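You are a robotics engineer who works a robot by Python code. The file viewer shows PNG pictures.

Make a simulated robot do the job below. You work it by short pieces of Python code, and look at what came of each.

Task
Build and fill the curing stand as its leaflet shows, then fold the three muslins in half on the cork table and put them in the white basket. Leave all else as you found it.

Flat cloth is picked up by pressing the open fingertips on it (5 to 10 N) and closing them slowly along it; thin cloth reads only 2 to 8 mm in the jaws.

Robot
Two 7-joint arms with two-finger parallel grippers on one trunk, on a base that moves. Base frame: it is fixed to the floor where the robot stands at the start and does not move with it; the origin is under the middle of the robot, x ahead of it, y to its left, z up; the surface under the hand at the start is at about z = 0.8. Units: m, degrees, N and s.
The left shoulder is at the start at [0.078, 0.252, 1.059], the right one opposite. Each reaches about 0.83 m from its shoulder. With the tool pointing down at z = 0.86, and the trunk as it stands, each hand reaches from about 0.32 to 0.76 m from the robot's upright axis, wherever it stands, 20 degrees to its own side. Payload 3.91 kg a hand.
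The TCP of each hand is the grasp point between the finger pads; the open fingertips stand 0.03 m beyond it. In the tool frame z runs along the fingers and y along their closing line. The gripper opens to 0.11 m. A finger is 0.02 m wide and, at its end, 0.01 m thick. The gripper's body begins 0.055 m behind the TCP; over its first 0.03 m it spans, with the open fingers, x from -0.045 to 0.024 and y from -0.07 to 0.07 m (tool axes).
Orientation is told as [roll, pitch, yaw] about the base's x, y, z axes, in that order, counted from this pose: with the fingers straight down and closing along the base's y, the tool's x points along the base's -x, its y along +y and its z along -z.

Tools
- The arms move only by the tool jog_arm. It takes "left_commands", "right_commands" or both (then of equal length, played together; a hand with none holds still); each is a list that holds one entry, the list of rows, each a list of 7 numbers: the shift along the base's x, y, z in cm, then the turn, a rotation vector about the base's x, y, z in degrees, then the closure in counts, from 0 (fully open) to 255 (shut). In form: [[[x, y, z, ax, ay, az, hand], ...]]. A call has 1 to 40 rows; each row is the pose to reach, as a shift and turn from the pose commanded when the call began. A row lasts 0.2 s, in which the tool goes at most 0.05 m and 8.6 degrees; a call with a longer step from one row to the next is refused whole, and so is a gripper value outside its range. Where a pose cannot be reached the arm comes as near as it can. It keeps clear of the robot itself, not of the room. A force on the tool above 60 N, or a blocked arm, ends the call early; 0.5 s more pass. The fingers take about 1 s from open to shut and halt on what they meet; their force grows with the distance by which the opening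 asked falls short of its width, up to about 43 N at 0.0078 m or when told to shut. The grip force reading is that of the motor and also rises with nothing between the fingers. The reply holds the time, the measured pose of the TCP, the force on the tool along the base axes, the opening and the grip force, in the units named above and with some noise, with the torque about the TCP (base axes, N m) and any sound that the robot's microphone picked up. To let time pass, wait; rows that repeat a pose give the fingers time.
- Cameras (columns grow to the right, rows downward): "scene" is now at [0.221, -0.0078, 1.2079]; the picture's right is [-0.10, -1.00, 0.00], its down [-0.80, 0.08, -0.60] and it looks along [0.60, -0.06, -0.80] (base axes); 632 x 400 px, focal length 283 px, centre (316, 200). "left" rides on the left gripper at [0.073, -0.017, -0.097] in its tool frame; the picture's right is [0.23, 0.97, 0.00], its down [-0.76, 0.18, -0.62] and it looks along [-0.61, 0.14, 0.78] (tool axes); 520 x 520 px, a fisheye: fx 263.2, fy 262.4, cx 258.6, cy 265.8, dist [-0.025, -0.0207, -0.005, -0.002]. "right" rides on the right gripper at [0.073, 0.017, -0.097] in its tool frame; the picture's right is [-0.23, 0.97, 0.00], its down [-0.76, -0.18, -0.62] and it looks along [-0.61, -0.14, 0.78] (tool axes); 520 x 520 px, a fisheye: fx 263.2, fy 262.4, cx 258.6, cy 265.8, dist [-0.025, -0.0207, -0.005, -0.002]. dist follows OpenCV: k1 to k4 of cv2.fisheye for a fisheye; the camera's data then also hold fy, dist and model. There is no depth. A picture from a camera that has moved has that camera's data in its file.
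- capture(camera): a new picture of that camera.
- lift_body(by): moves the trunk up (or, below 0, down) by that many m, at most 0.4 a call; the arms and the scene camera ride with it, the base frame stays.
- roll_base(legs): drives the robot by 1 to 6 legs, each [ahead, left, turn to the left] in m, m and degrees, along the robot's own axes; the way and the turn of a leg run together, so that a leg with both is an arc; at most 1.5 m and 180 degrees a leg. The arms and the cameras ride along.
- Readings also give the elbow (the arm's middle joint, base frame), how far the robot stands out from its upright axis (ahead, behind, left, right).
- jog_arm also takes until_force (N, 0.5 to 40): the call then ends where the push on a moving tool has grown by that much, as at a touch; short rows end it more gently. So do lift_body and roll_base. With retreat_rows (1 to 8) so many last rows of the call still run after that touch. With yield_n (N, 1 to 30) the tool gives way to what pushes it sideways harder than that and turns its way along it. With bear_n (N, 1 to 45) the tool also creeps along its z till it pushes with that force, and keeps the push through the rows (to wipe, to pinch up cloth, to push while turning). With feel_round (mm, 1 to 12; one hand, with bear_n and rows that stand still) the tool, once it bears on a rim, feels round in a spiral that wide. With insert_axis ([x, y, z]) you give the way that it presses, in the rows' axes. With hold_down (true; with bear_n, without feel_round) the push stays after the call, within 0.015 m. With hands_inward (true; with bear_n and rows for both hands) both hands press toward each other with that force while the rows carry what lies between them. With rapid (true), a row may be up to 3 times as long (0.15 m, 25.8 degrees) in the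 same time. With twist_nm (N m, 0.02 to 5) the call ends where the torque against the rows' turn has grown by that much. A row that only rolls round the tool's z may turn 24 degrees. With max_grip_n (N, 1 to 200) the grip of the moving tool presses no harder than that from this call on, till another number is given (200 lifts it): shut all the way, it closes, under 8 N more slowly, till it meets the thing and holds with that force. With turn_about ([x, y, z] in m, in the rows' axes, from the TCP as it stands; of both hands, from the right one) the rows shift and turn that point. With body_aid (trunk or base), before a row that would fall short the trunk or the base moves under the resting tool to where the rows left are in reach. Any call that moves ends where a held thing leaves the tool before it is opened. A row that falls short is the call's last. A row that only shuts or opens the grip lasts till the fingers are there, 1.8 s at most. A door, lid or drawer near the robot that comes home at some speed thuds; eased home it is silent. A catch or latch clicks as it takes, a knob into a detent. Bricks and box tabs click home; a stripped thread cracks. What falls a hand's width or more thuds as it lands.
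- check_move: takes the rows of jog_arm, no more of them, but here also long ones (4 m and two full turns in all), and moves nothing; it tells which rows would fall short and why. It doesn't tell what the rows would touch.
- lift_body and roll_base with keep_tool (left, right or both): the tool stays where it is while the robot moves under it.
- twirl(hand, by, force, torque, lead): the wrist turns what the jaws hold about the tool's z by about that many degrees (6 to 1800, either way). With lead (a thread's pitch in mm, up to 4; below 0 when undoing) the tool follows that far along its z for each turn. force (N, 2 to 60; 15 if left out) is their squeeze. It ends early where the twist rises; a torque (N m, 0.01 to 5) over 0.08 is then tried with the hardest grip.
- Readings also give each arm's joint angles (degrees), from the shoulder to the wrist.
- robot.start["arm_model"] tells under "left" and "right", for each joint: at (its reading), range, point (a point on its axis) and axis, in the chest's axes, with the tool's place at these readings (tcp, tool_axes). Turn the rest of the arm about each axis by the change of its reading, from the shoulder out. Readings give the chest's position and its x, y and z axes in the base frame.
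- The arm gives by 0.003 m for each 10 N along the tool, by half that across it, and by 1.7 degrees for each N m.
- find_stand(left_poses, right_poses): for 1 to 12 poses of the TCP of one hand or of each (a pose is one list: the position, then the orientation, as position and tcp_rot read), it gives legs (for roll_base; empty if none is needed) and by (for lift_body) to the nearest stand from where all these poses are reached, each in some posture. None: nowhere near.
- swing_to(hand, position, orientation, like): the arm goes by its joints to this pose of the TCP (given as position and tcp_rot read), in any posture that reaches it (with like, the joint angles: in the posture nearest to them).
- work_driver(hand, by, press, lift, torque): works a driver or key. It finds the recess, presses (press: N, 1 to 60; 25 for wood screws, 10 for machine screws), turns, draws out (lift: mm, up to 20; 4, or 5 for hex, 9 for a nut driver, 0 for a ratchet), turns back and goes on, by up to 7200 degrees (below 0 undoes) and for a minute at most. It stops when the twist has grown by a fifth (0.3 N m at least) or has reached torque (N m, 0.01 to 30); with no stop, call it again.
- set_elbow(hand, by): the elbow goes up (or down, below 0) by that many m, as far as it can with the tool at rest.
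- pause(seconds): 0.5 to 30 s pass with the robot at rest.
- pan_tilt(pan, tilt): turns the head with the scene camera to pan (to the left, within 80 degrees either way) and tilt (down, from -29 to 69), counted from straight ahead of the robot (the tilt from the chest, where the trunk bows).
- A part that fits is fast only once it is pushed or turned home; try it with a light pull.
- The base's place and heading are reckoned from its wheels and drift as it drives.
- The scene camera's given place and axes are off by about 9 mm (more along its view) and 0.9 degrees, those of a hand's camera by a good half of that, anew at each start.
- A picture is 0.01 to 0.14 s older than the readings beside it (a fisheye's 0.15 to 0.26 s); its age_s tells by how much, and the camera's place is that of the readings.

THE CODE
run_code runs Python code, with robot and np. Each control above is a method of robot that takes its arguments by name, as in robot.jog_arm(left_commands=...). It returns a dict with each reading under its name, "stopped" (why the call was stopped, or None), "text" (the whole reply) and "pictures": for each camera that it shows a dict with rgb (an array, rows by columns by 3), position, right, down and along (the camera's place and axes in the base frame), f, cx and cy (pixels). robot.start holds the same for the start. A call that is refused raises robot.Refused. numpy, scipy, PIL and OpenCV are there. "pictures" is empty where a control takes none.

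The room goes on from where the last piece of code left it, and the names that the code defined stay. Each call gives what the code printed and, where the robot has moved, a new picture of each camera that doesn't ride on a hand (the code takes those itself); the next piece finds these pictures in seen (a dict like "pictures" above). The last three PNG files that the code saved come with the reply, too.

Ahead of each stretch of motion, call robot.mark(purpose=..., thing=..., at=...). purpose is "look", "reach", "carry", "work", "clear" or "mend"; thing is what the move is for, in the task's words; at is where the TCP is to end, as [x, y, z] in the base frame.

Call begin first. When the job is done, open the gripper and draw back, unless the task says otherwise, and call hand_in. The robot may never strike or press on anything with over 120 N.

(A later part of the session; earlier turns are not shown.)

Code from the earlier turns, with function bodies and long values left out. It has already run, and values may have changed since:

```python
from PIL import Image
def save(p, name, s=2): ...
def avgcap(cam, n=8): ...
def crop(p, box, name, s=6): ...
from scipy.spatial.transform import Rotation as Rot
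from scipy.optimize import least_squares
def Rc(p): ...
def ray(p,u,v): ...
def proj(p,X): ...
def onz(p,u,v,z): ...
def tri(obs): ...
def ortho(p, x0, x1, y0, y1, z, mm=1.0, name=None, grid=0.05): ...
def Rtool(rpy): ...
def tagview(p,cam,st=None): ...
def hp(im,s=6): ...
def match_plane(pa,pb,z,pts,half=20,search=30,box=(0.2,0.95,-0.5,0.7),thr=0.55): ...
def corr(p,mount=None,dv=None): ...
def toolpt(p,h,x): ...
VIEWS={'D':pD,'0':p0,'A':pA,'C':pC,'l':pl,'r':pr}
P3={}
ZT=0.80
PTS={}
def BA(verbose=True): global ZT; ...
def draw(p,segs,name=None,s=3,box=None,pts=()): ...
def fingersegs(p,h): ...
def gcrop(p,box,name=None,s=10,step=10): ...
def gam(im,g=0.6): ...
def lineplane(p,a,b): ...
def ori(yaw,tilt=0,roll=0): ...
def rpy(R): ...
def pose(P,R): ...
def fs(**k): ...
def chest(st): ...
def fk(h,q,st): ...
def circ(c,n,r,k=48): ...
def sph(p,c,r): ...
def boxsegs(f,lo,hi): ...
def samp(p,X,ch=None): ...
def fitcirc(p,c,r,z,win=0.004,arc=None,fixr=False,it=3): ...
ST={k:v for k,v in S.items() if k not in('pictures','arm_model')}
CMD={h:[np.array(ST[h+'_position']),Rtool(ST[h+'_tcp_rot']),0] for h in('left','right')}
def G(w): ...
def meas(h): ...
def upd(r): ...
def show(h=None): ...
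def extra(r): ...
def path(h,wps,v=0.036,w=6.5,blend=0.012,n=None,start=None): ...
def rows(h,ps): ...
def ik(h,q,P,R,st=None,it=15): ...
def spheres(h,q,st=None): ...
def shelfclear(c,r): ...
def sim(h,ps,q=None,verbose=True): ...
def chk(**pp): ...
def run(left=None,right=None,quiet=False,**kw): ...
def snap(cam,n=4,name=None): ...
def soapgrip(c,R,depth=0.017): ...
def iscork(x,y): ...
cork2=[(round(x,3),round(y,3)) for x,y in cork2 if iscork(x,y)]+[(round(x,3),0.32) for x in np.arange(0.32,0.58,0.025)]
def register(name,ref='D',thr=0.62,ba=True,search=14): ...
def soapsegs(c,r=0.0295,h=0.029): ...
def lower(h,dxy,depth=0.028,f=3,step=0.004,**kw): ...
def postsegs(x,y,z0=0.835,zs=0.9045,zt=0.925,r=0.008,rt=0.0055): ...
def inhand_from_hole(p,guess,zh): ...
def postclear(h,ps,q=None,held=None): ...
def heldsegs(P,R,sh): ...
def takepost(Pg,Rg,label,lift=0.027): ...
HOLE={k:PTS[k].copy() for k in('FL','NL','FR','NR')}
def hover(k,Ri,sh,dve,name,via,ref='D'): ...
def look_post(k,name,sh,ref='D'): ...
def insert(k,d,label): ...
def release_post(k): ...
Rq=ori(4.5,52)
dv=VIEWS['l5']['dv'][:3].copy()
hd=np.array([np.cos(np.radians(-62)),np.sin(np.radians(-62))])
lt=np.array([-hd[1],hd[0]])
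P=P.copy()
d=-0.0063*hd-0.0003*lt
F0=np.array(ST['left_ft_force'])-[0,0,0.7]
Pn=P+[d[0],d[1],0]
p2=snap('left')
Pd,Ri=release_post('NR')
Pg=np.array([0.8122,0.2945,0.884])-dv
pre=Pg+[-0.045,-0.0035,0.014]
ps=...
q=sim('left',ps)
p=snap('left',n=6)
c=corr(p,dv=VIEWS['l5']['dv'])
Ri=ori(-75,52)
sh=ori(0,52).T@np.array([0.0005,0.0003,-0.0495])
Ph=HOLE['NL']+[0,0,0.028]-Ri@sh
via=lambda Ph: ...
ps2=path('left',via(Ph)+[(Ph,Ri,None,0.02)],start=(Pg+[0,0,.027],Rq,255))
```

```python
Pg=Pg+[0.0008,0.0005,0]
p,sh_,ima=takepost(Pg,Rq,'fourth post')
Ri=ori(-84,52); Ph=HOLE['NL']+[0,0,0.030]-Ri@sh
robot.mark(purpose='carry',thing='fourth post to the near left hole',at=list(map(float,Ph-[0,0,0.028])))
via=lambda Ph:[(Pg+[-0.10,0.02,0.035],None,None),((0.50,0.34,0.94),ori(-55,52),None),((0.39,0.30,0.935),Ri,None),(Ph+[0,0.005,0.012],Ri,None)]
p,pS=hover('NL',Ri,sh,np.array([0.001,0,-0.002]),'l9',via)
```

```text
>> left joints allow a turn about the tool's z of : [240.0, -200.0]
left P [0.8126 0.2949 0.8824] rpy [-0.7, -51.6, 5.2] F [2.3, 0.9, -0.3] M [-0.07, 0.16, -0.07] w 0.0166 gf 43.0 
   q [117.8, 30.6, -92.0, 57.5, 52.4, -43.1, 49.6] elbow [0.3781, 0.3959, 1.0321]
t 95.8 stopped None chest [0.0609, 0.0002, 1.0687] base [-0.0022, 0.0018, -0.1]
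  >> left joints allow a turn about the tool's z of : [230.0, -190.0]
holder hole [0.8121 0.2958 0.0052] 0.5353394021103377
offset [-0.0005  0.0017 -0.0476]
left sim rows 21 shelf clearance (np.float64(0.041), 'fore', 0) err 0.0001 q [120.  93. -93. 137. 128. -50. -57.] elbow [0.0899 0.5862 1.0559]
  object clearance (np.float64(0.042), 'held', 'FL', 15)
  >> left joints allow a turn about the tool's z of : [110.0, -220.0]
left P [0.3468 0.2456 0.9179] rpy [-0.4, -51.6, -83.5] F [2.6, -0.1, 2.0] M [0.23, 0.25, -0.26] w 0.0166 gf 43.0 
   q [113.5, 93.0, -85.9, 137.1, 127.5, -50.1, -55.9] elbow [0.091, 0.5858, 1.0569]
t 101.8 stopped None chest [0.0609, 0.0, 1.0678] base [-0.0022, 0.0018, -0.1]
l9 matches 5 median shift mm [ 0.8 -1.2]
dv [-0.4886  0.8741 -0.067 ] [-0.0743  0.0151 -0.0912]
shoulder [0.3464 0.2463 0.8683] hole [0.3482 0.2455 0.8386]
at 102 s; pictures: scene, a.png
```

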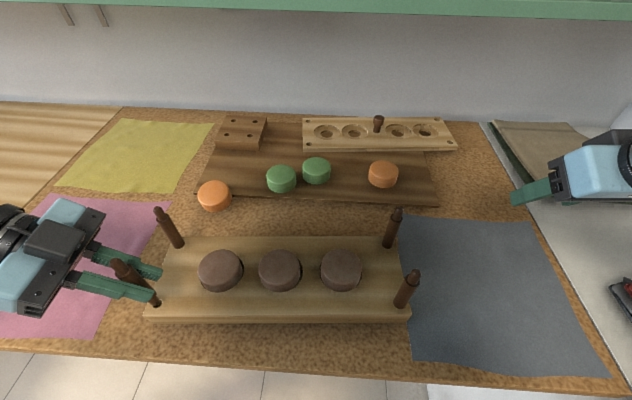

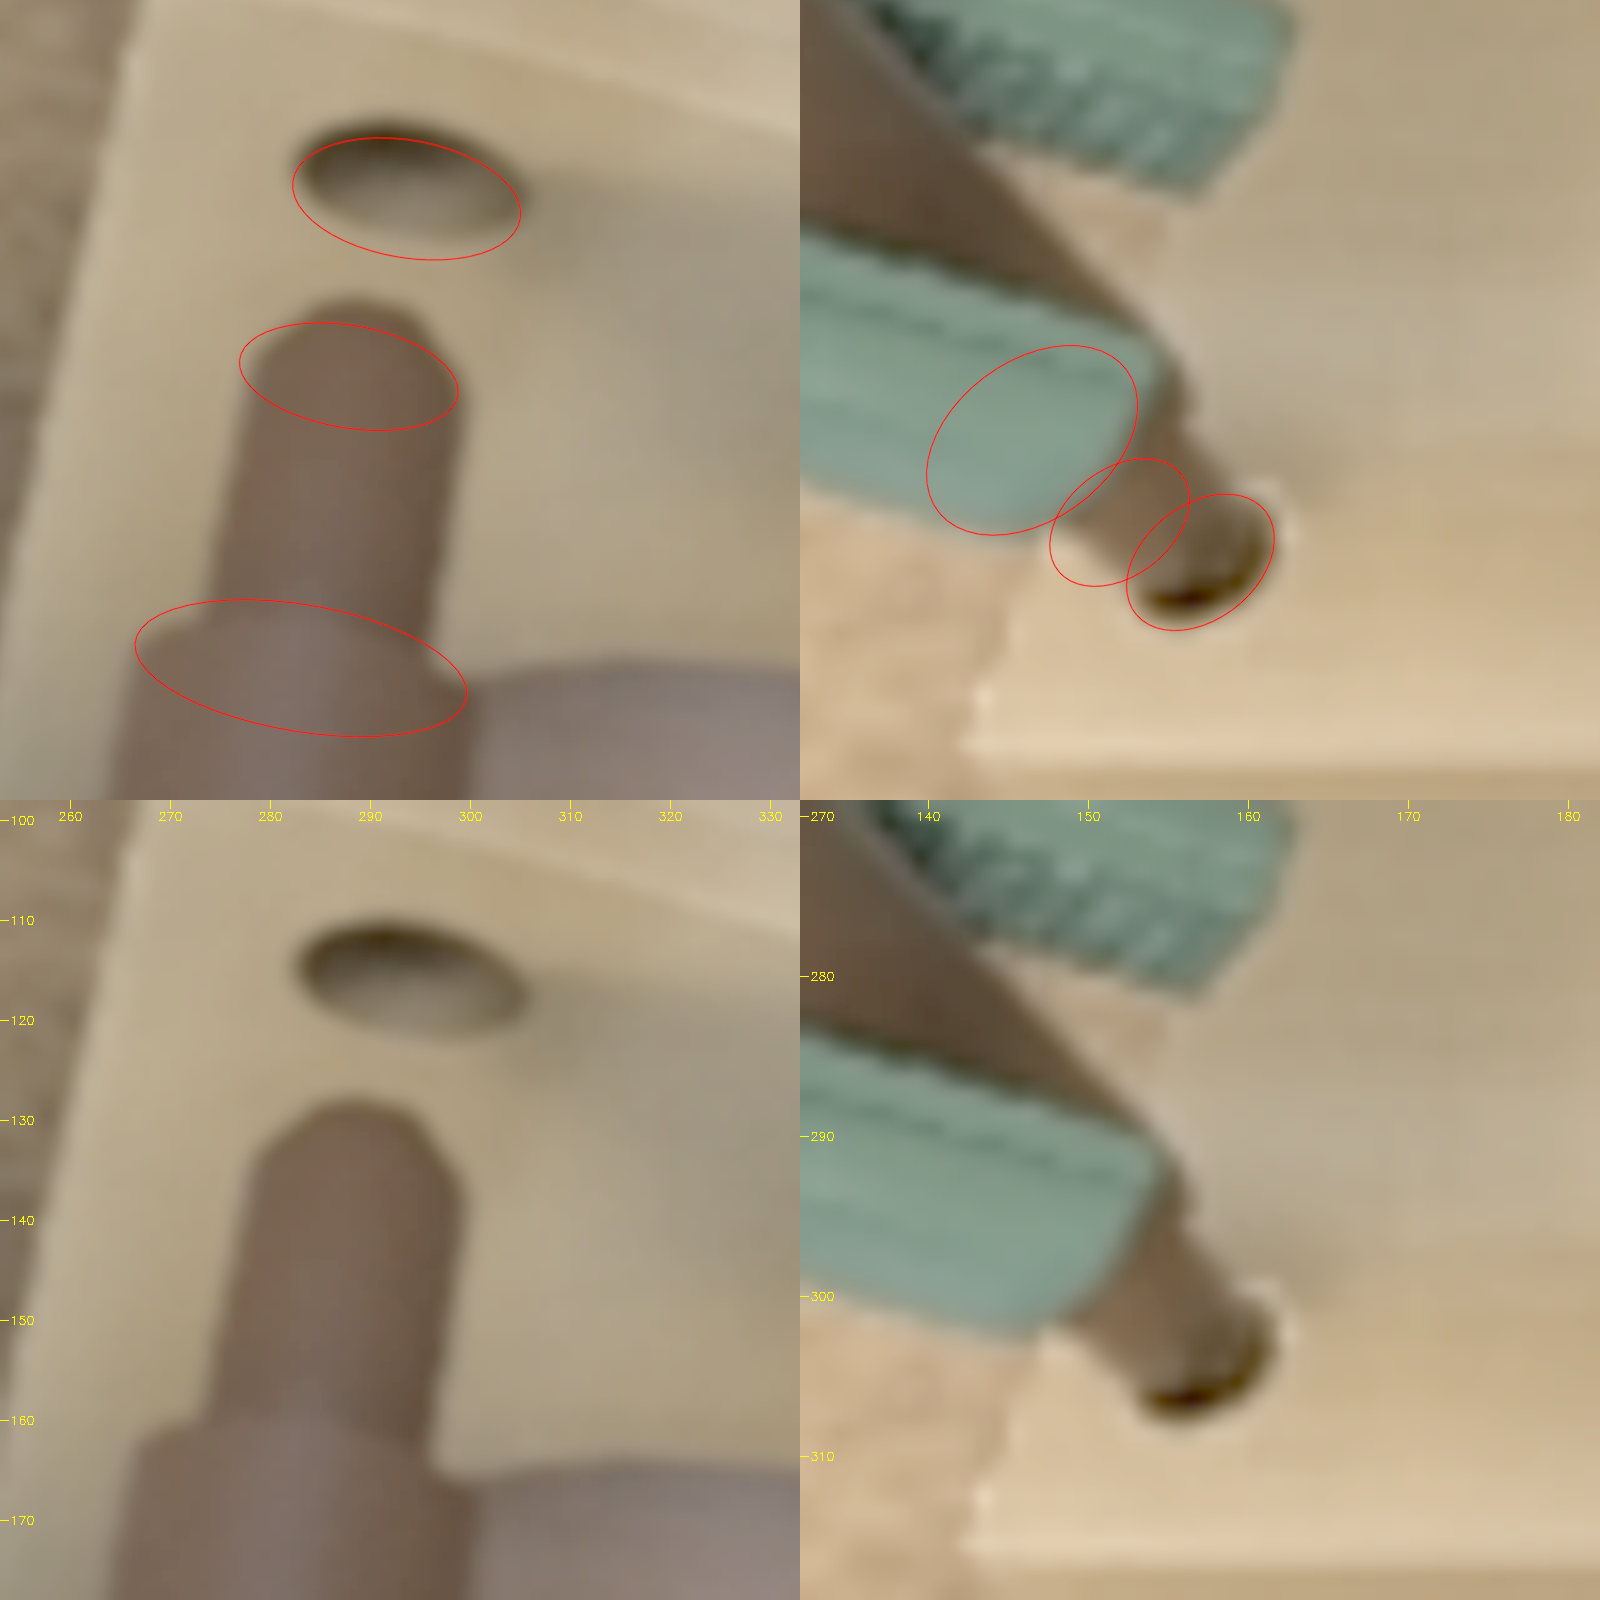

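```python
c=corr(p); cS=corr(pS)
Xs,rs=tri([(c,283.6,166.5),(cS,149.5,296.3)]); Xh,rh=tri([(c,294.2,116.0),(cS,157.3,303.9)]); print(Xs,rs,Xh,rh,Xh-Xs)
d=(Xh-Xs)[:2]; assert np.linalg.norm(d)<0.006
insert('NL',d,'fourth post into the near left hole')
p2=snap('left'); Image.fromarray(gam(gcrop(p2,(230,110,330,220),s=6),0.55)).save('a.png')
```

```text
[0.3475 0.2432 0.8675] [0.1, 0.1] [0.3485 0.2459 0.8375] [0.3, 0.3] [ 0.001   0.0027 -0.03  ]
  >> left joints allow a turn about the tool's z of : [110.0, -230.0]
  >> stopped in row 9 (left hand) : the force on the tool changed by as much as was asked; the commanded pose now lies on the row's line, as far along as the tool got
left P [0.3482 0.248  0.8882] rpy [-0.3, -52.0, -83.5] F [2.7, 0.1, 3.3] M [0.17, 0.19, -0.24] w 0.0166 gf 43.0 
   q [109.5, 92.5, -88.5, 135.8, 126.2, -46.5, -60.8] elbow [0.0931, 0.586, 1.0541]
t 104.3 stopped stopped in row 9 (left hand): the force on the tool changed by as much as was asked; the commanded pose now lies on the row's line, as far along as the tool got chest [0.0607, -0.0001, 1.0678] base [-0.0023, 0.0018, -0.1]
sank 0.02970000000000006 dF [0.1 0.2 1.3]
at 104 s; pictures: scene, a.png
```

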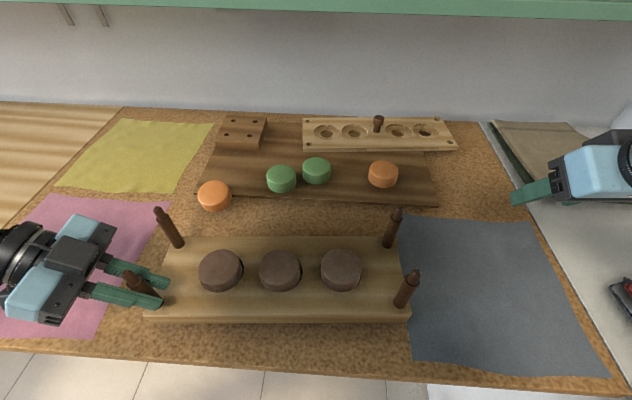

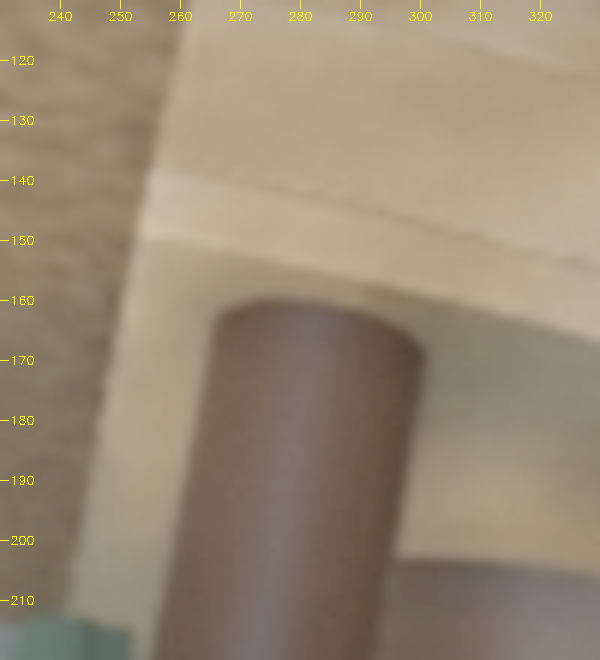

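```python
Pd,Ri=release_post('NL')
Rv=ori(-81,50)
ps=path('left',[(Pd-Ri[:,2]*0.055,None,G(.04),0.025),((0.315,0.375,0.935),Rv,G(.11))]); sim('left',ps); postclear('left',ps); run(left=ps)
pF=snap('scene',n=8,name='F'); register('F',ba=False); BA(False)
a=gcrop(VIEWS['l5'],(0,110,160,210),s=10); b=gcrop(VIEWS['r4'],(255,200,455,285),s=8)
Image.fromarray(gam(np.vstack([a,b]),0.6)).save('a.png')
gcrop(pF,(295,105,470,160),'b.png',s=10)
```

```text
>> left_mean force : [2.47, 0.12, 2.44]
  >> right_mean force : [0.13, -0.07, -0.19]
  >> left joints allow a turn about the tool's z of : [110.0, -230.0]
left sim rows 7 shelf clearance (np.float64(0.245), 'body', 2) err 0.0001 q [115. 111. -84. 127. 139. -69. -76.] elbow [-0.0112  0.5738  1.0726]
  object clearance (np.float64(0.029), 'body', 'NL', 0)
  >> left joints allow a turn about the tool's z of : [100.0, -270.0]
left P [0.3152 0.3755 0.9349] rpy [-0.3, -49.8, -80.6] F [2.2, -0.1, 1.9] M [0.21, 0.22, -0.23] w 0.1095 gf 0.1 
   q [114.1, 110.8, -83.6, 126.5, 139.3, -69.3, -75.5] elbow [-0.011, 0.5739, 1.0731]
t 106.7 stopped None chest [0.0609, 0.0001, 1.0672] base [-0.0022, 0.0018, -0.1]
F matches 68 median shift mm [ 0.2 -0. ]
at 107 s; pictures: scene, a.png, b.png
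```

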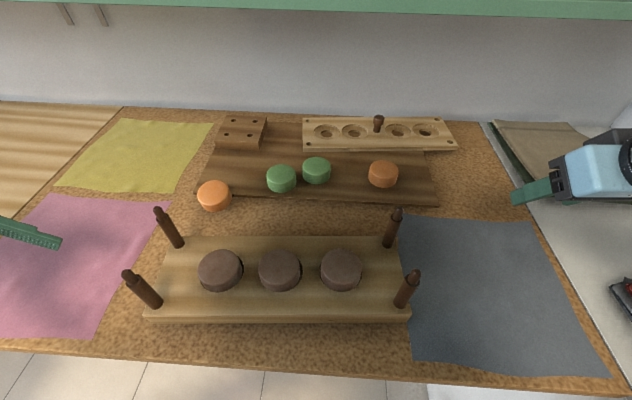

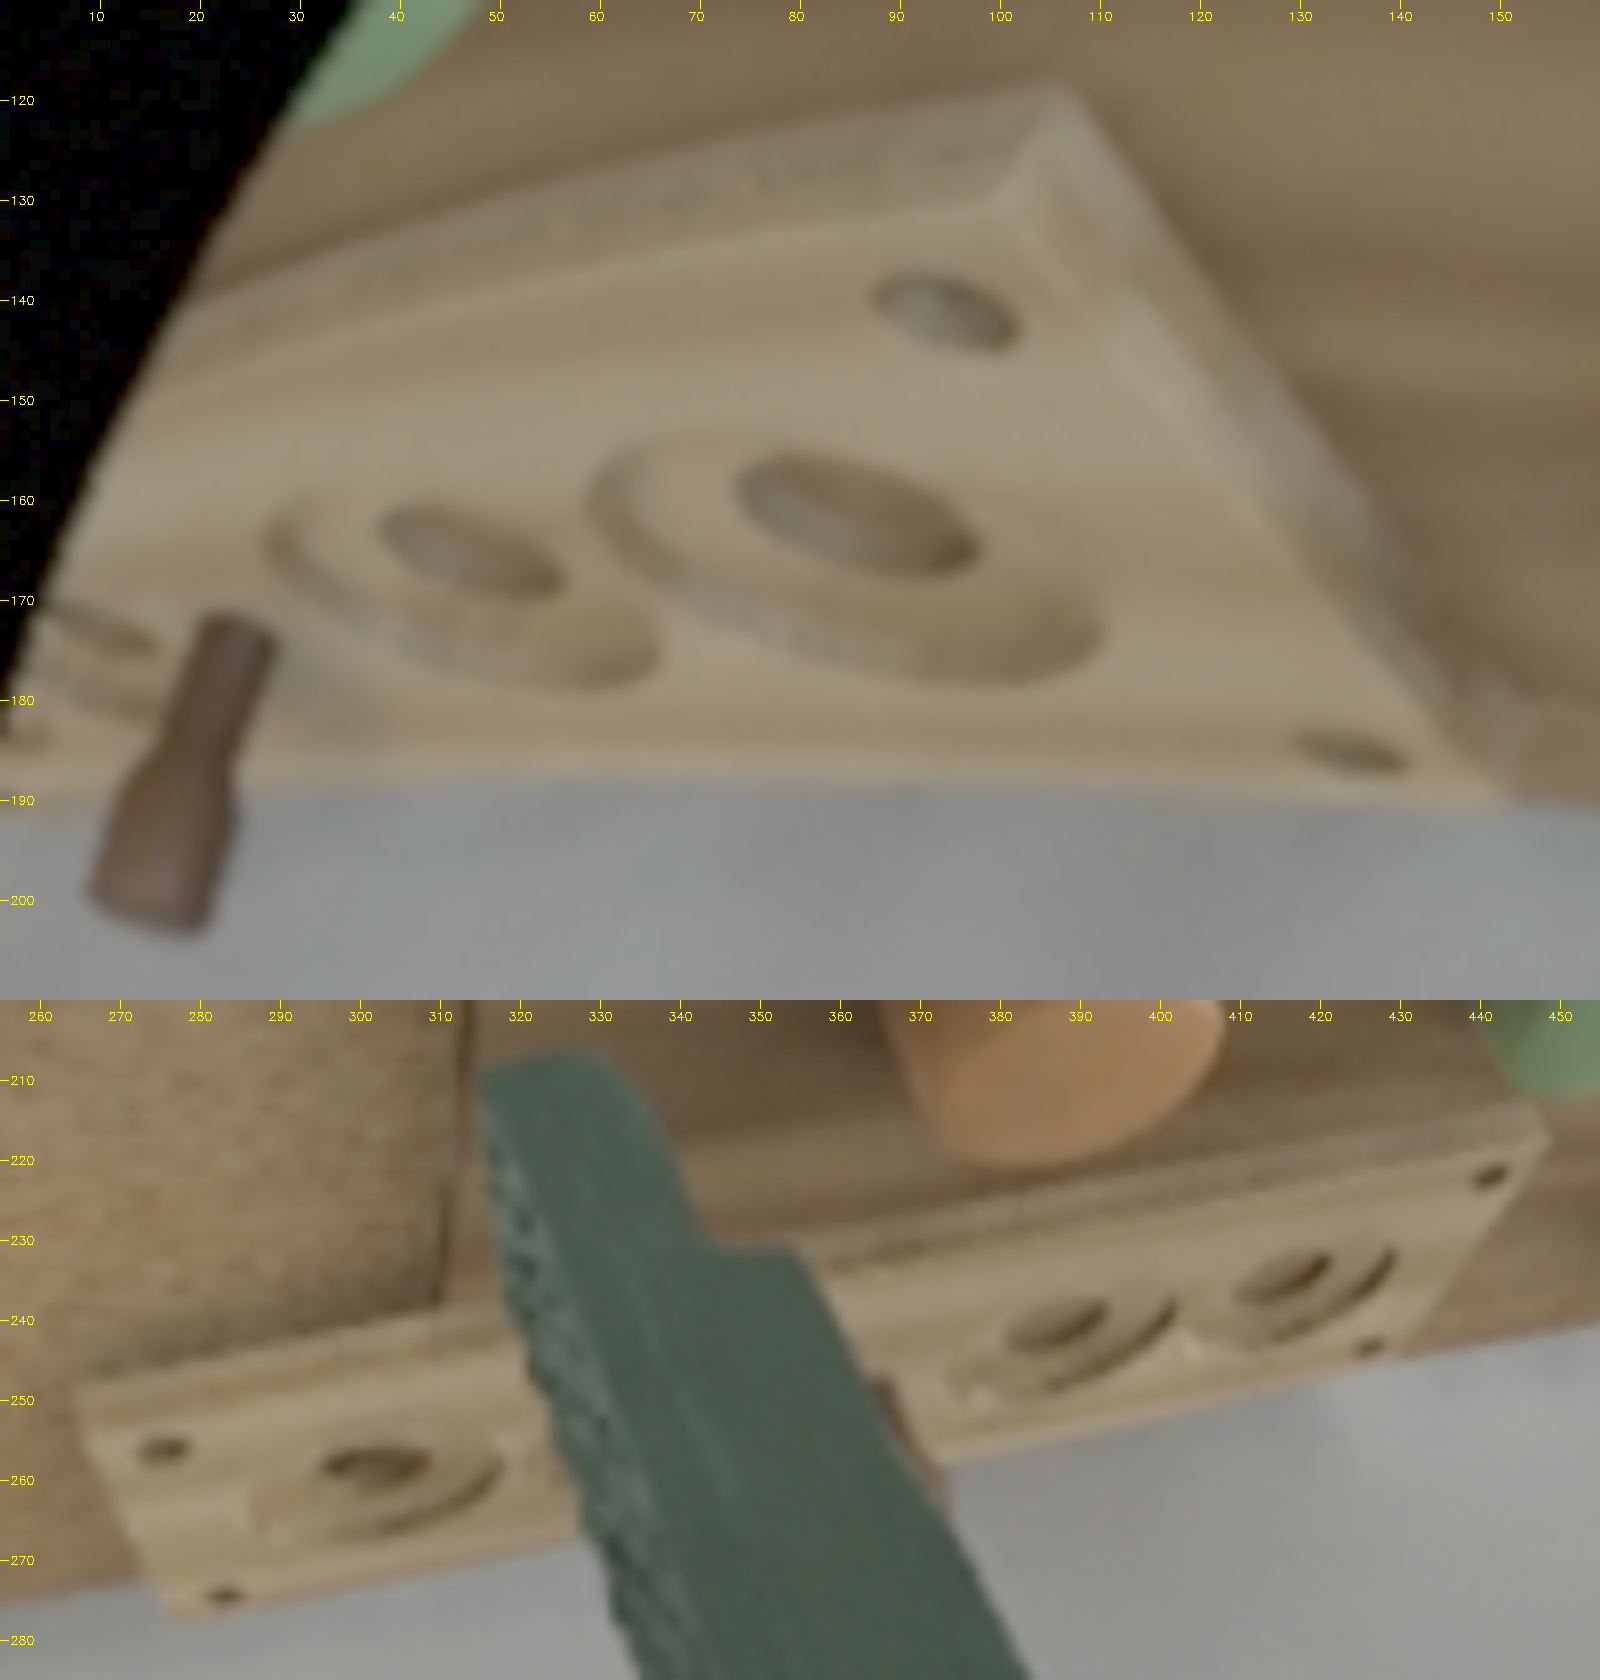

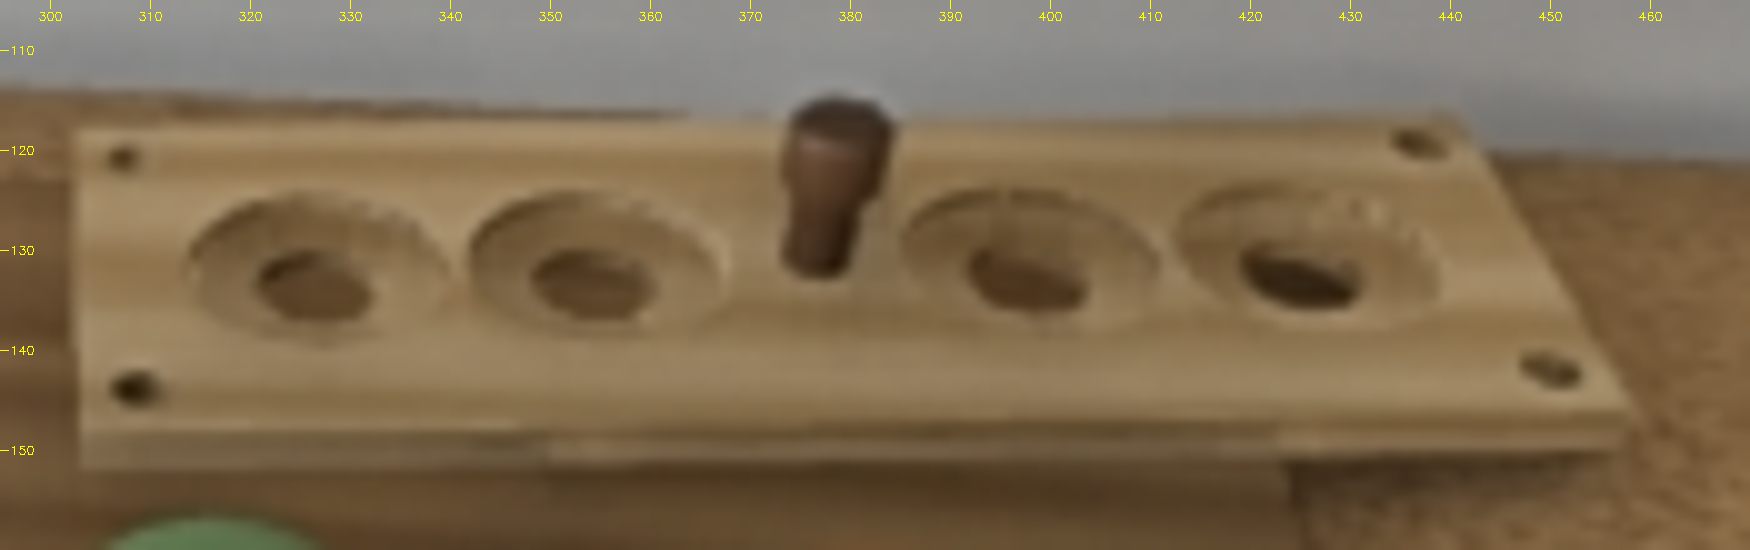

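```python
P3['tNL']={'F':(308.9,143.8),'l5':(94.5,141.2),'r4':(441.2,222),'l1':(293/3,663/3),'l3':(1405/3,632/3)}
P3['tFL']={'F':(308,120.8),'l5':(135,185.3),'r4':(426,243.5),'l1':(325/3,806/3)}
P3['tNR']={'F':(450,142),'r4':(275.5,256.2),'r1':(755/3,931/3)}
P3['tFR']={'F':(437,119.3),'r4':(283.2,274.4)}
P3['ktop']={'F':(379,117.3),'l5':(14.7,201)}
P3['kfoot']={'F':(376.6,130.8),'l5':(23.8,173.3)}
BA(False)
for k in('tNL','tFL','tNR','tFR','ktop','kfoot'): print(k,PTS[k])
v=(PTS['tNL']+PTS['tFL']-PTS['tNR']-PTS['tFR'])/2; print('top yaw',np.degrees(np.arctan2(-v[0],v[1])),np.linalg.norm(v))
v=(PTS['NL']+PTS['FL']-PTS['NR']-PTS['FR'])/2; print('base yaw',np.degrees(np.arctan2(-v[0],v[1])),np.linalg.norm(v),np.mean([PTS[k] for k in('NL','FL','NR','FR')],0))
K=np.array([PTS['ktop'][0],PTS['ktop'][1],PTS['ktop'][2]-0.010])
keep=ST['chest position']
for dx in(0.06,0.08,0.10):
  for hdg,t in((10,48),(25,48)):
    ST['chest position']=list(np.array(keep)+[dx,0,0])
    Rk=ori(hdg,t,-180+0.01); P,R,g=CMD['right']; st=(P+[dx,0,0],R,g)
    ps=path('right',[((0.64,-0.19,0.94),ori(hdg,40,-90),None),(K-Rk[:,2]*0.07,Rk,None),(K,None,None),(K+[0,0,0.045],None,None)],start=st,w=8)
    print(dx,hdg,t); q=sim('right',ps)
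    ps=path('right',[((0.62,0.0,0.93),None,None),((0.55,0.03,0.99),None,None),((0.421,0.085,0.985),None,None),((0.421,0.085,0.945),None,None)],start=ps[-1]); q=sim('right',ps,q); print('   wrist rel',fk('right',q,ST)[2][5]-[dx,0,0])
ST['chest position']=keep
```

```text
tNL [0.7621 0.0964 0.8219]
tFL [0.8579 0.1132 0.8216]
tNR [ 0.8206 -0.2377  0.8216]
tFR [ 0.9156 -0.2197  0.8223]
ktop [ 0.8412 -0.062   0.8593]
kfoot [ 0.8412 -0.0627  0.8213]
top yaw 9.88880472661365 0.33849978347751425
base yaw 8.490231740999926 0.33926213111968684 [0.4215 0.0851 0.838 ]
0.06 10 48
right sim rows 28 shelf clearance (np.float64(0.043), 'fore', 27) err 0.0002 q [ 112.   11.  -75.   58. -137.   57.   43.] elbow [ 0.4658 -0.2841  1.0022]
right sim rows 16 shelf clearance (np.float64(0.043), 'cam', 5) err 0.0001 q [ 124.   -6.  -88.  126. -131.  114.  112.] elbow [ 0.4655 -0.1875  1.0652]
   wrist rel [0.2218 0.0605 1.0721]
0.06 25 48
right sim rows 26 shelf clearance (np.float64(0.04), 'fore', 25) err 0.0001 q [ 113.   14.  -78.   57. -120.   48.   23.] elbow [ 0.4644 -0.304   1.0095]
right sim rows 16 shelf clearance (np.float64(0.042), 'cam', 5) err 0.0001 q [ 118.    0.  -84.  132. -138.  107.   95.] elbow [ 0.4699 -0.2244  1.0329]
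   wrist rel [0.2329 0.0254 1.0721]
0.08 10 48
right sim rows 28 shelf clearance (np.float64(0.043), 'fore', 27) err 0.0002 q [ 111.   14.  -76.   66. -138.   60.   48.] elbow [ 0.4828 -0.3024  0.998 ]
right sim rows 16 shelf clearance (np.float64(0.043), 'cam', 5) err 0.0001 q [ 127.   -8.  -89.  128. -127.  114.  118.] elbow [ 0.4817 -0.1745  1.0829]
   wrist rel [0.2018 0.0605 1.0721]
0.08 25 48
right sim rows 26 shelf clearance (np.float64(0.04), 'fore', 25) err 0.0001 q [ 113.   17.  -78.   65. -123.   50.   28.] elbow [ 0.4802 -0.3234  1.0059]
right sim rows 16 shelf clearance (np.float64(0.041), 'fore', 0) err 0.0001 q [ 118.   -2.  -84.  133. -138.  110.   98.] elbow [ 0.4882 -0.21    1.0303]
   wrist rel [0.2129 0.0253 1.0721]
0.1 10 48
right sim rows 28 shelf clearance (np.float64(0.043), 'fore', 27) err 0.0002 q [ 111.   16.  -76.   73. -140.   63.   51.] elbow [ 0.4995 -0.3178  0.9951]
right sim rows 16 shelf clearance (np.float64(0.043), 'cam', 5) err 0.0001 q [ 130.  -11.  -90.  129. -124.  114.  123.] elbow [ 0.4961 -0.16    1.0993]
   wrist rel [0.1818 0.0605 1.0721]
0.1 25 48
right sim rows 26 shelf clearance (np.float64(0.04), 'fore', 25) err 0.0001 q [ 112.   20.  -78.   72. -126.   52.   33.] elbow [ 0.4956 -0.3398  1.003 ]
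right sim rows 16 shelf clearance (np.float64(0.041), 'fore', 0) err 0.0001 q [ 117.   -5.  -84.  135. -137.  114.  101.] elbow [ 0.5056 -0.194   1.0287]
   wrist rel [0.1929 0.0253 1.0721]
at 107 s; pictures: none, as the robot has not moved
```

```python
OFF=np.zeros(3)  # world = Rz(th) rep + (dx,dy)
def Roff(): return Rot.from_euler('z',OFF[2]).as_matrix()
def toW(P): return Roff()@np.array(P,float)+[OFF[0],OFF[1],0]
def toRep(P): return [float(v) for v in Roff().T@(np.array(P,float)-[OFF[0],OFF[1],0])]
RAW={}
def upd(r=None):
    if r is not None: RAW.update({k:v for k,v in r.items() if k!='pictures'})
    ST.update(RAW); Q=Roff()
    for h in('left','right'):
        ST[h+'_position']=list(toW(RAW[h+'_position'])); ST[h+'_elbow']=toW(RAW[h+'_elbow']).round(3)
        ST[h+'_tcp_rot']=[round(float(a),2) for a in rpy(Q@Rtool(RAW[h+'_tcp_rot']))]
    ST['chest position']=toW(RAW['chest position']); ST['chest axes']=(Q@np.array(RAW['chest axes']).T).T
def rows(h,ps):
    P,R,_=CMD[h]; Q=Roff().T
    return [[*map(float,Q@(p-P)*100),*map(float,Q@np.degrees(Rot.from_matrix(r@R.T).as_rotvec())),int(round(g))] for p,r,g in ps]
def snap(cam,n=4,name=None):
    robot.capture(camera=cam); p=avgcap(cam,n); tagview(p,cam,ST); p['dv']=np.zeros(6); Q=Roff()
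    p['position']=toW(p['position'])
    for k in('right','down','along'): p[k]=Q@p[k]
    if name: VIEWS[name]=p
    return p
def resync():
    for h in CMD: CMD[h]=[*meas(h),CMD[h][2]]
def mark(purpose,thing,at): robot.mark(purpose=purpose,thing=thing,at=toRep(at))
def relocalize(ref='D',pts=None,search=20,thr=0.65,box=(0.2,0.95,-0.5,0.7)):
    p=snap('scene',n=6); ms=match_plane(corr(VIEWS[ref]),corr(p),ZT,pts or cork2,half=14,search=search,thr=thr,box=box); ms=[m for m in ms if m[4]<0.995]
    A=np.array([[m[0],m[1]] for m in ms]); B=A+np.array([m[5] for m in ms])/1000; c=B.mean(0)
    def f(x):
        Q=np.array([[np.cos(x[2]),-np.sin(x[2])],[np.sin(x[2]),np.cos(x[2])]]); return ((B-c)@Q.T+c+x[:2]-A).ravel()
    s=least_squares(f,[*np.median(A-B,0),0],loss='cauchy',f_scale=0.0007); x=s.x
    print('reloc n',len(ms),'shift mm',x[:2]*1000,'deg',np.degrees(x[2]),'res mm',np.median(abs(s.fun))*1000)
    Q=np.array([[np.cos(x[2]),-np.sin(x[2])],[np.sin(x[2]),np.cos(x[2])]])
    OFF[:2]=Q@(OFF[:2]-c)+c+x[:2]; OFF[2]+=x[2]; upd(); resync()
def drive(legs,**kw):
    r=robot.roll_base(legs=legs,**kw); upd(r); extra(r); resync(); show(); return r
robot.mark(purpose='reach',thing='top of the stand (knob)',at=[0.833,-0.068,0.86])
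r=drive([[0.07,0,0]])
relocalize()
pG=snap('scene',n=6,name='G'); pLv=snap('left',n=6,name='l10'); save(pLv,'a.png',3)
```

```text
left P [0.3851 0.3752 0.9348] rpy [-0.4, -49.7, -80.6] F [2.2, 0.0, 2.2] M [0.21, 0.23, -0.23] w 0.1095 gf 0.1 
   q [114.1, 110.7, -83.6, 126.5, 139.3, -69.3, -75.4] elbow [0.06  0.573 1.073]
right P [ 0.5902 -0.2707  0.9704] rpy [0.4, -29.6, 8.9] F [-0.3, 0.0, 0.0] M [0.01, -0.02, 0.01] w 0.0614 gf 0.1 
   q [140.3, 63.1, -95.8, 122.7, -100.9, 75.2, -127.2] elbow [ 0.318 -0.536  1.107]
t 108.2 stopped None chest [ 0.1311 -0.0003  1.0672] base [0.073, -0.0024, 0.1]
reloc n 51 shift mm [-1.3216 -0.189 ] deg -0.022725327722482667 res mm 0.11285016841017237
at 108 s; pictures: scene, a.png
```

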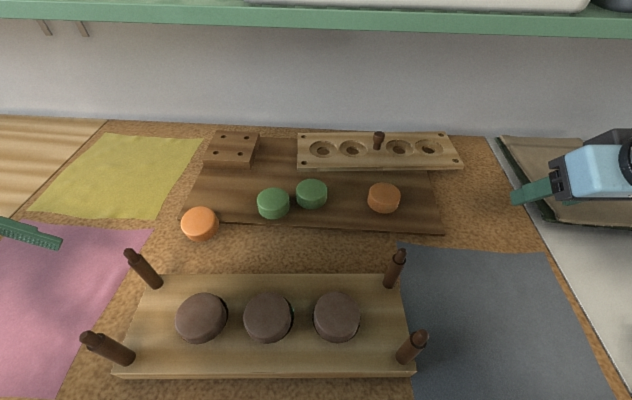

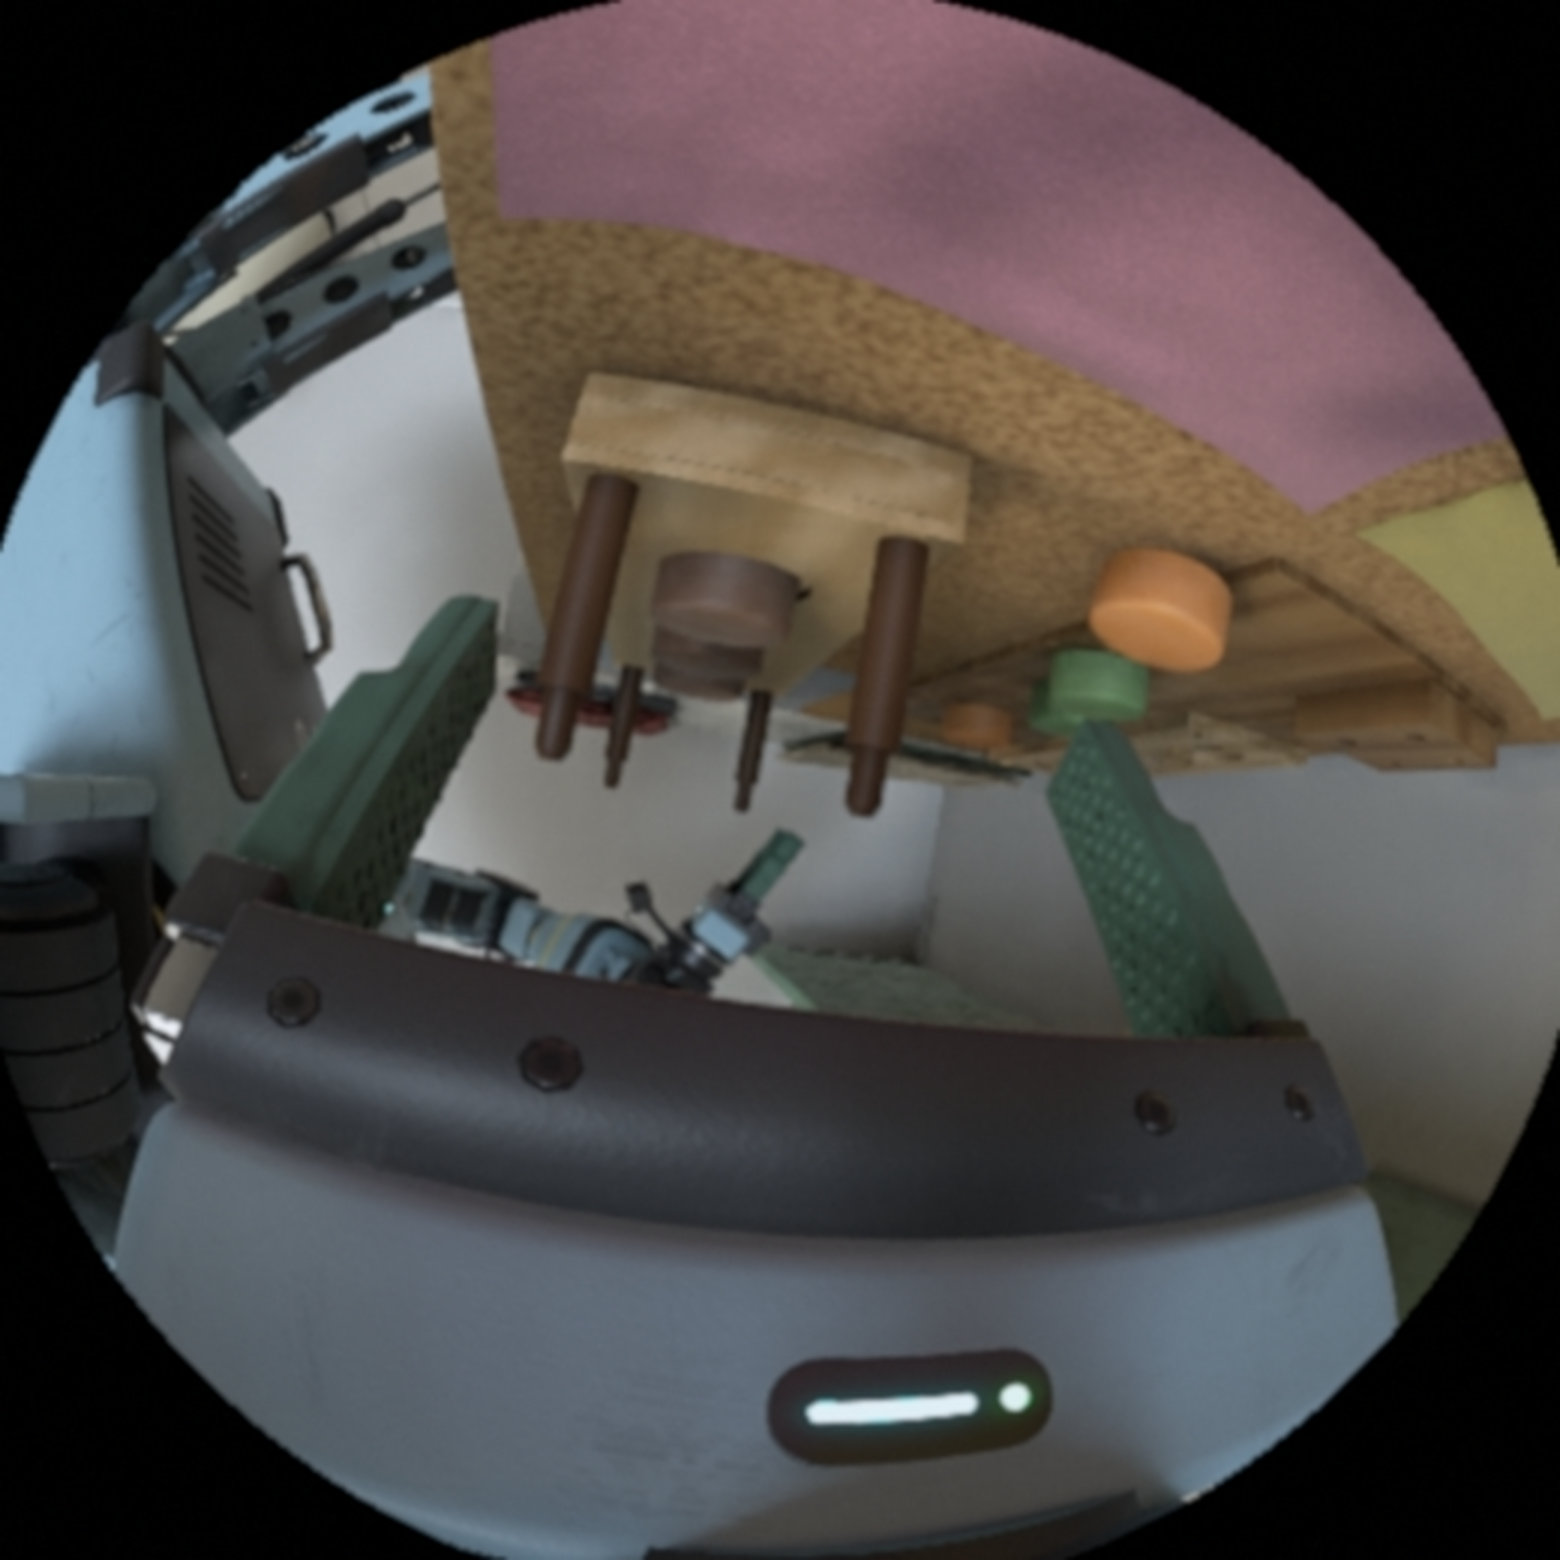

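```python
KN=np.array([0.8405,-0.062,0.852])
for hdg,t in((30,46),(40,46)):
    Rk=ori(hdg,t,-179.99); K=KN-Rk[:,2]*0.011
    ps=path('right',[((0.66,-0.21,0.935),ori(hdg*0.7,42,-90),None),(K-Rk[:,2]*0.03+[-0.03,-0.02,0.01],Rk,None),(K,None,None),(K+[0,0,0.045],None,None)],w=8)
    print(hdg,t); q=sim('right',ps)
    Kp=np.array([0.4215,0.0851,0.9065+0.0435])-Rk[:,2]*0.011
    ps2=path('right',[((0.66,-0.01,0.915),None,None),((0.57,0.03,0.99),None,None),(Kp+[0,0,0.04],None,None),(Kp,None,None)],start=ps[-1]); q=sim('right',ps2,q); print('   wrist',fk('right',q,ST)[2][5])
    chk(right=ps[1::2]+[ps[-1]]+ps2)
```

```text
30 46
right sim rows 26 shelf clearance (np.float64(0.027), 'fore', 25) err 0.0001 q [ 115.   17.  -78.   61. -114.   50.   17.] elbow [ 0.471  -0.3219  1.0169]
right sim rows 16 shelf clearance (np.float64(0.03), 'fore', 0) err 0.0001 q [ 122.    2.  -83.  134. -131.  103.   95.] elbow [ 0.4802 -0.2329  1.0577]
   wrist [0.2961 0.0128 1.0896]
check: right hand would fall short: row 27, 28, 29, 30 (row 27: the arm would meet the robot's body; short by 0.006 m and 0.0 degrees; the last pose is in reach with the trunk moved by 0.05 m; with body_aid the robot looks for a place from which the rows are in reach)
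40 46
right sim rows 25 shelf clearance (np.float64(0.022), 'fore', 24) err 0.0001 q [116.  17. -80.  57. -98.  47.  -2.] elbow [ 0.4715 -0.3236  1.0246]
right sim rows 16 shelf clearance (np.float64(0.024), 'fore', 0) err 0.0001 q [ 127.    8.  -86.  136. -129.   89.   89.] elbow [ 0.4792 -0.2663  1.0851]
   wrist [ 0.3106 -0.0078  1.0896]
check: right hand would fall short: row 27, 28, 29 (row 27: the arm would meet the robot's body; short by 0.018 m and 0.0 degrees; the last pose is in reach with the trunk moved by 0.05 m; with body_aid the robot looks for a place from which the rows are in reach)
at 108 s; pictures: scene
```

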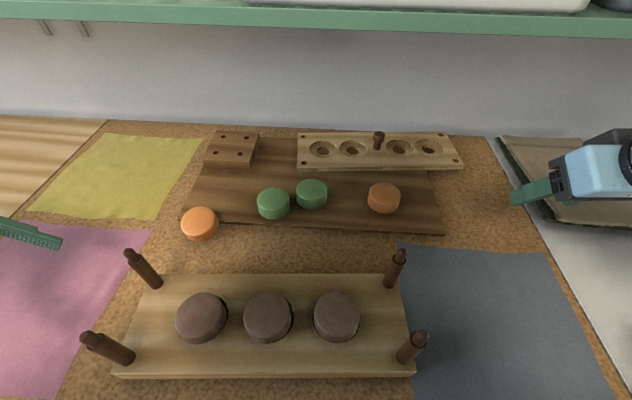

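```python
Rk=ori(22,50,-179.99); K=KN-Rk[:,2]*0.011; dve=np.array([-0.003,0,-0.001])
pre=K-Rk[:,2]*0.02+[-0.03,-0.012,0.012]-dve
ps=path('right',[((0.66,-0.21,0.935),ori(15,42,-90),None),(pre+[-0.03,-0.02,0.008],Rk,G(.055)),(pre,None,None)],w=8)
q=sim('right',ps); postclear('right',ps); chk(right=ps)
sim('right',path('right',[(K,None,None),(K+[0,0,0.045],None,None)],start=ps[-1]),q)
mark('reach','top of the stand (knob)',K)
run(right=ps)
p=snap('right',n=6,name='r5'); c=corr(p)
def topsegs(cen,yaw,z):
    u=np.array([np.cos(yaw),np.sin(yaw),0]); v=np.array([-u[1],u[0],0]); o=np.array([cen[0],cen[1],z])
    return [circ(o+a*0.0488*u+b*0.1695*v,(0,0,1),0.007) for a in(-1,1) for b in(-1,1)]+[circ(o+b*v,(0,0,1),0.032) for b in(-0.122,-0.051,0.051,0.122)]+[circ(o+[0,0,0.0375],(0,0,1),0.012),circ(o,(0,0,1),0.008)]
draw(c,topsegs((0.839,-0.062),np.radians(9.9),0.8218),'a.png',s=3)
```

```text
right sim rows 25 shelf clearance (np.float64(0.055), 'body', 8) err 0.0001 q [ 108.   25.  -76.   81. -134.   54.   41.] elbow [ 0.4521 -0.3677  0.9856]
  object clearance (np.float64(0.057), 'body', 'oR', 24)
check: every row is in reach
right sim rows 5 shelf clearance (np.float64(0.042), 'fore', 4) err 0.0 q [ 112.   18.  -76.   67. -129.   51.   33.] elbow [ 0.4682 -0.3247  1.0022]
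  >> right joints allow a turn about the tool's z of : [170.0, -260.0]
right P [ 0.7925 -0.0827  0.8848] rpy [0.1, 49.8, -157.72] F [0.0, 0.0, -0.4] M [0.01, -0.03, 0.01] w 0.0555 gf 0.1 
   q [107.9, 25.1, -75.7, 81.1, -133.9, 54.2, 39.8] elbow [ 0.453 -0.367  0.984]
t 113.4 stopped None chest [ 0.1304 -0.0002  1.0674] base [0.0733, -0.0024, 0.1]
at 113 s; pictures: scene, a.png
```

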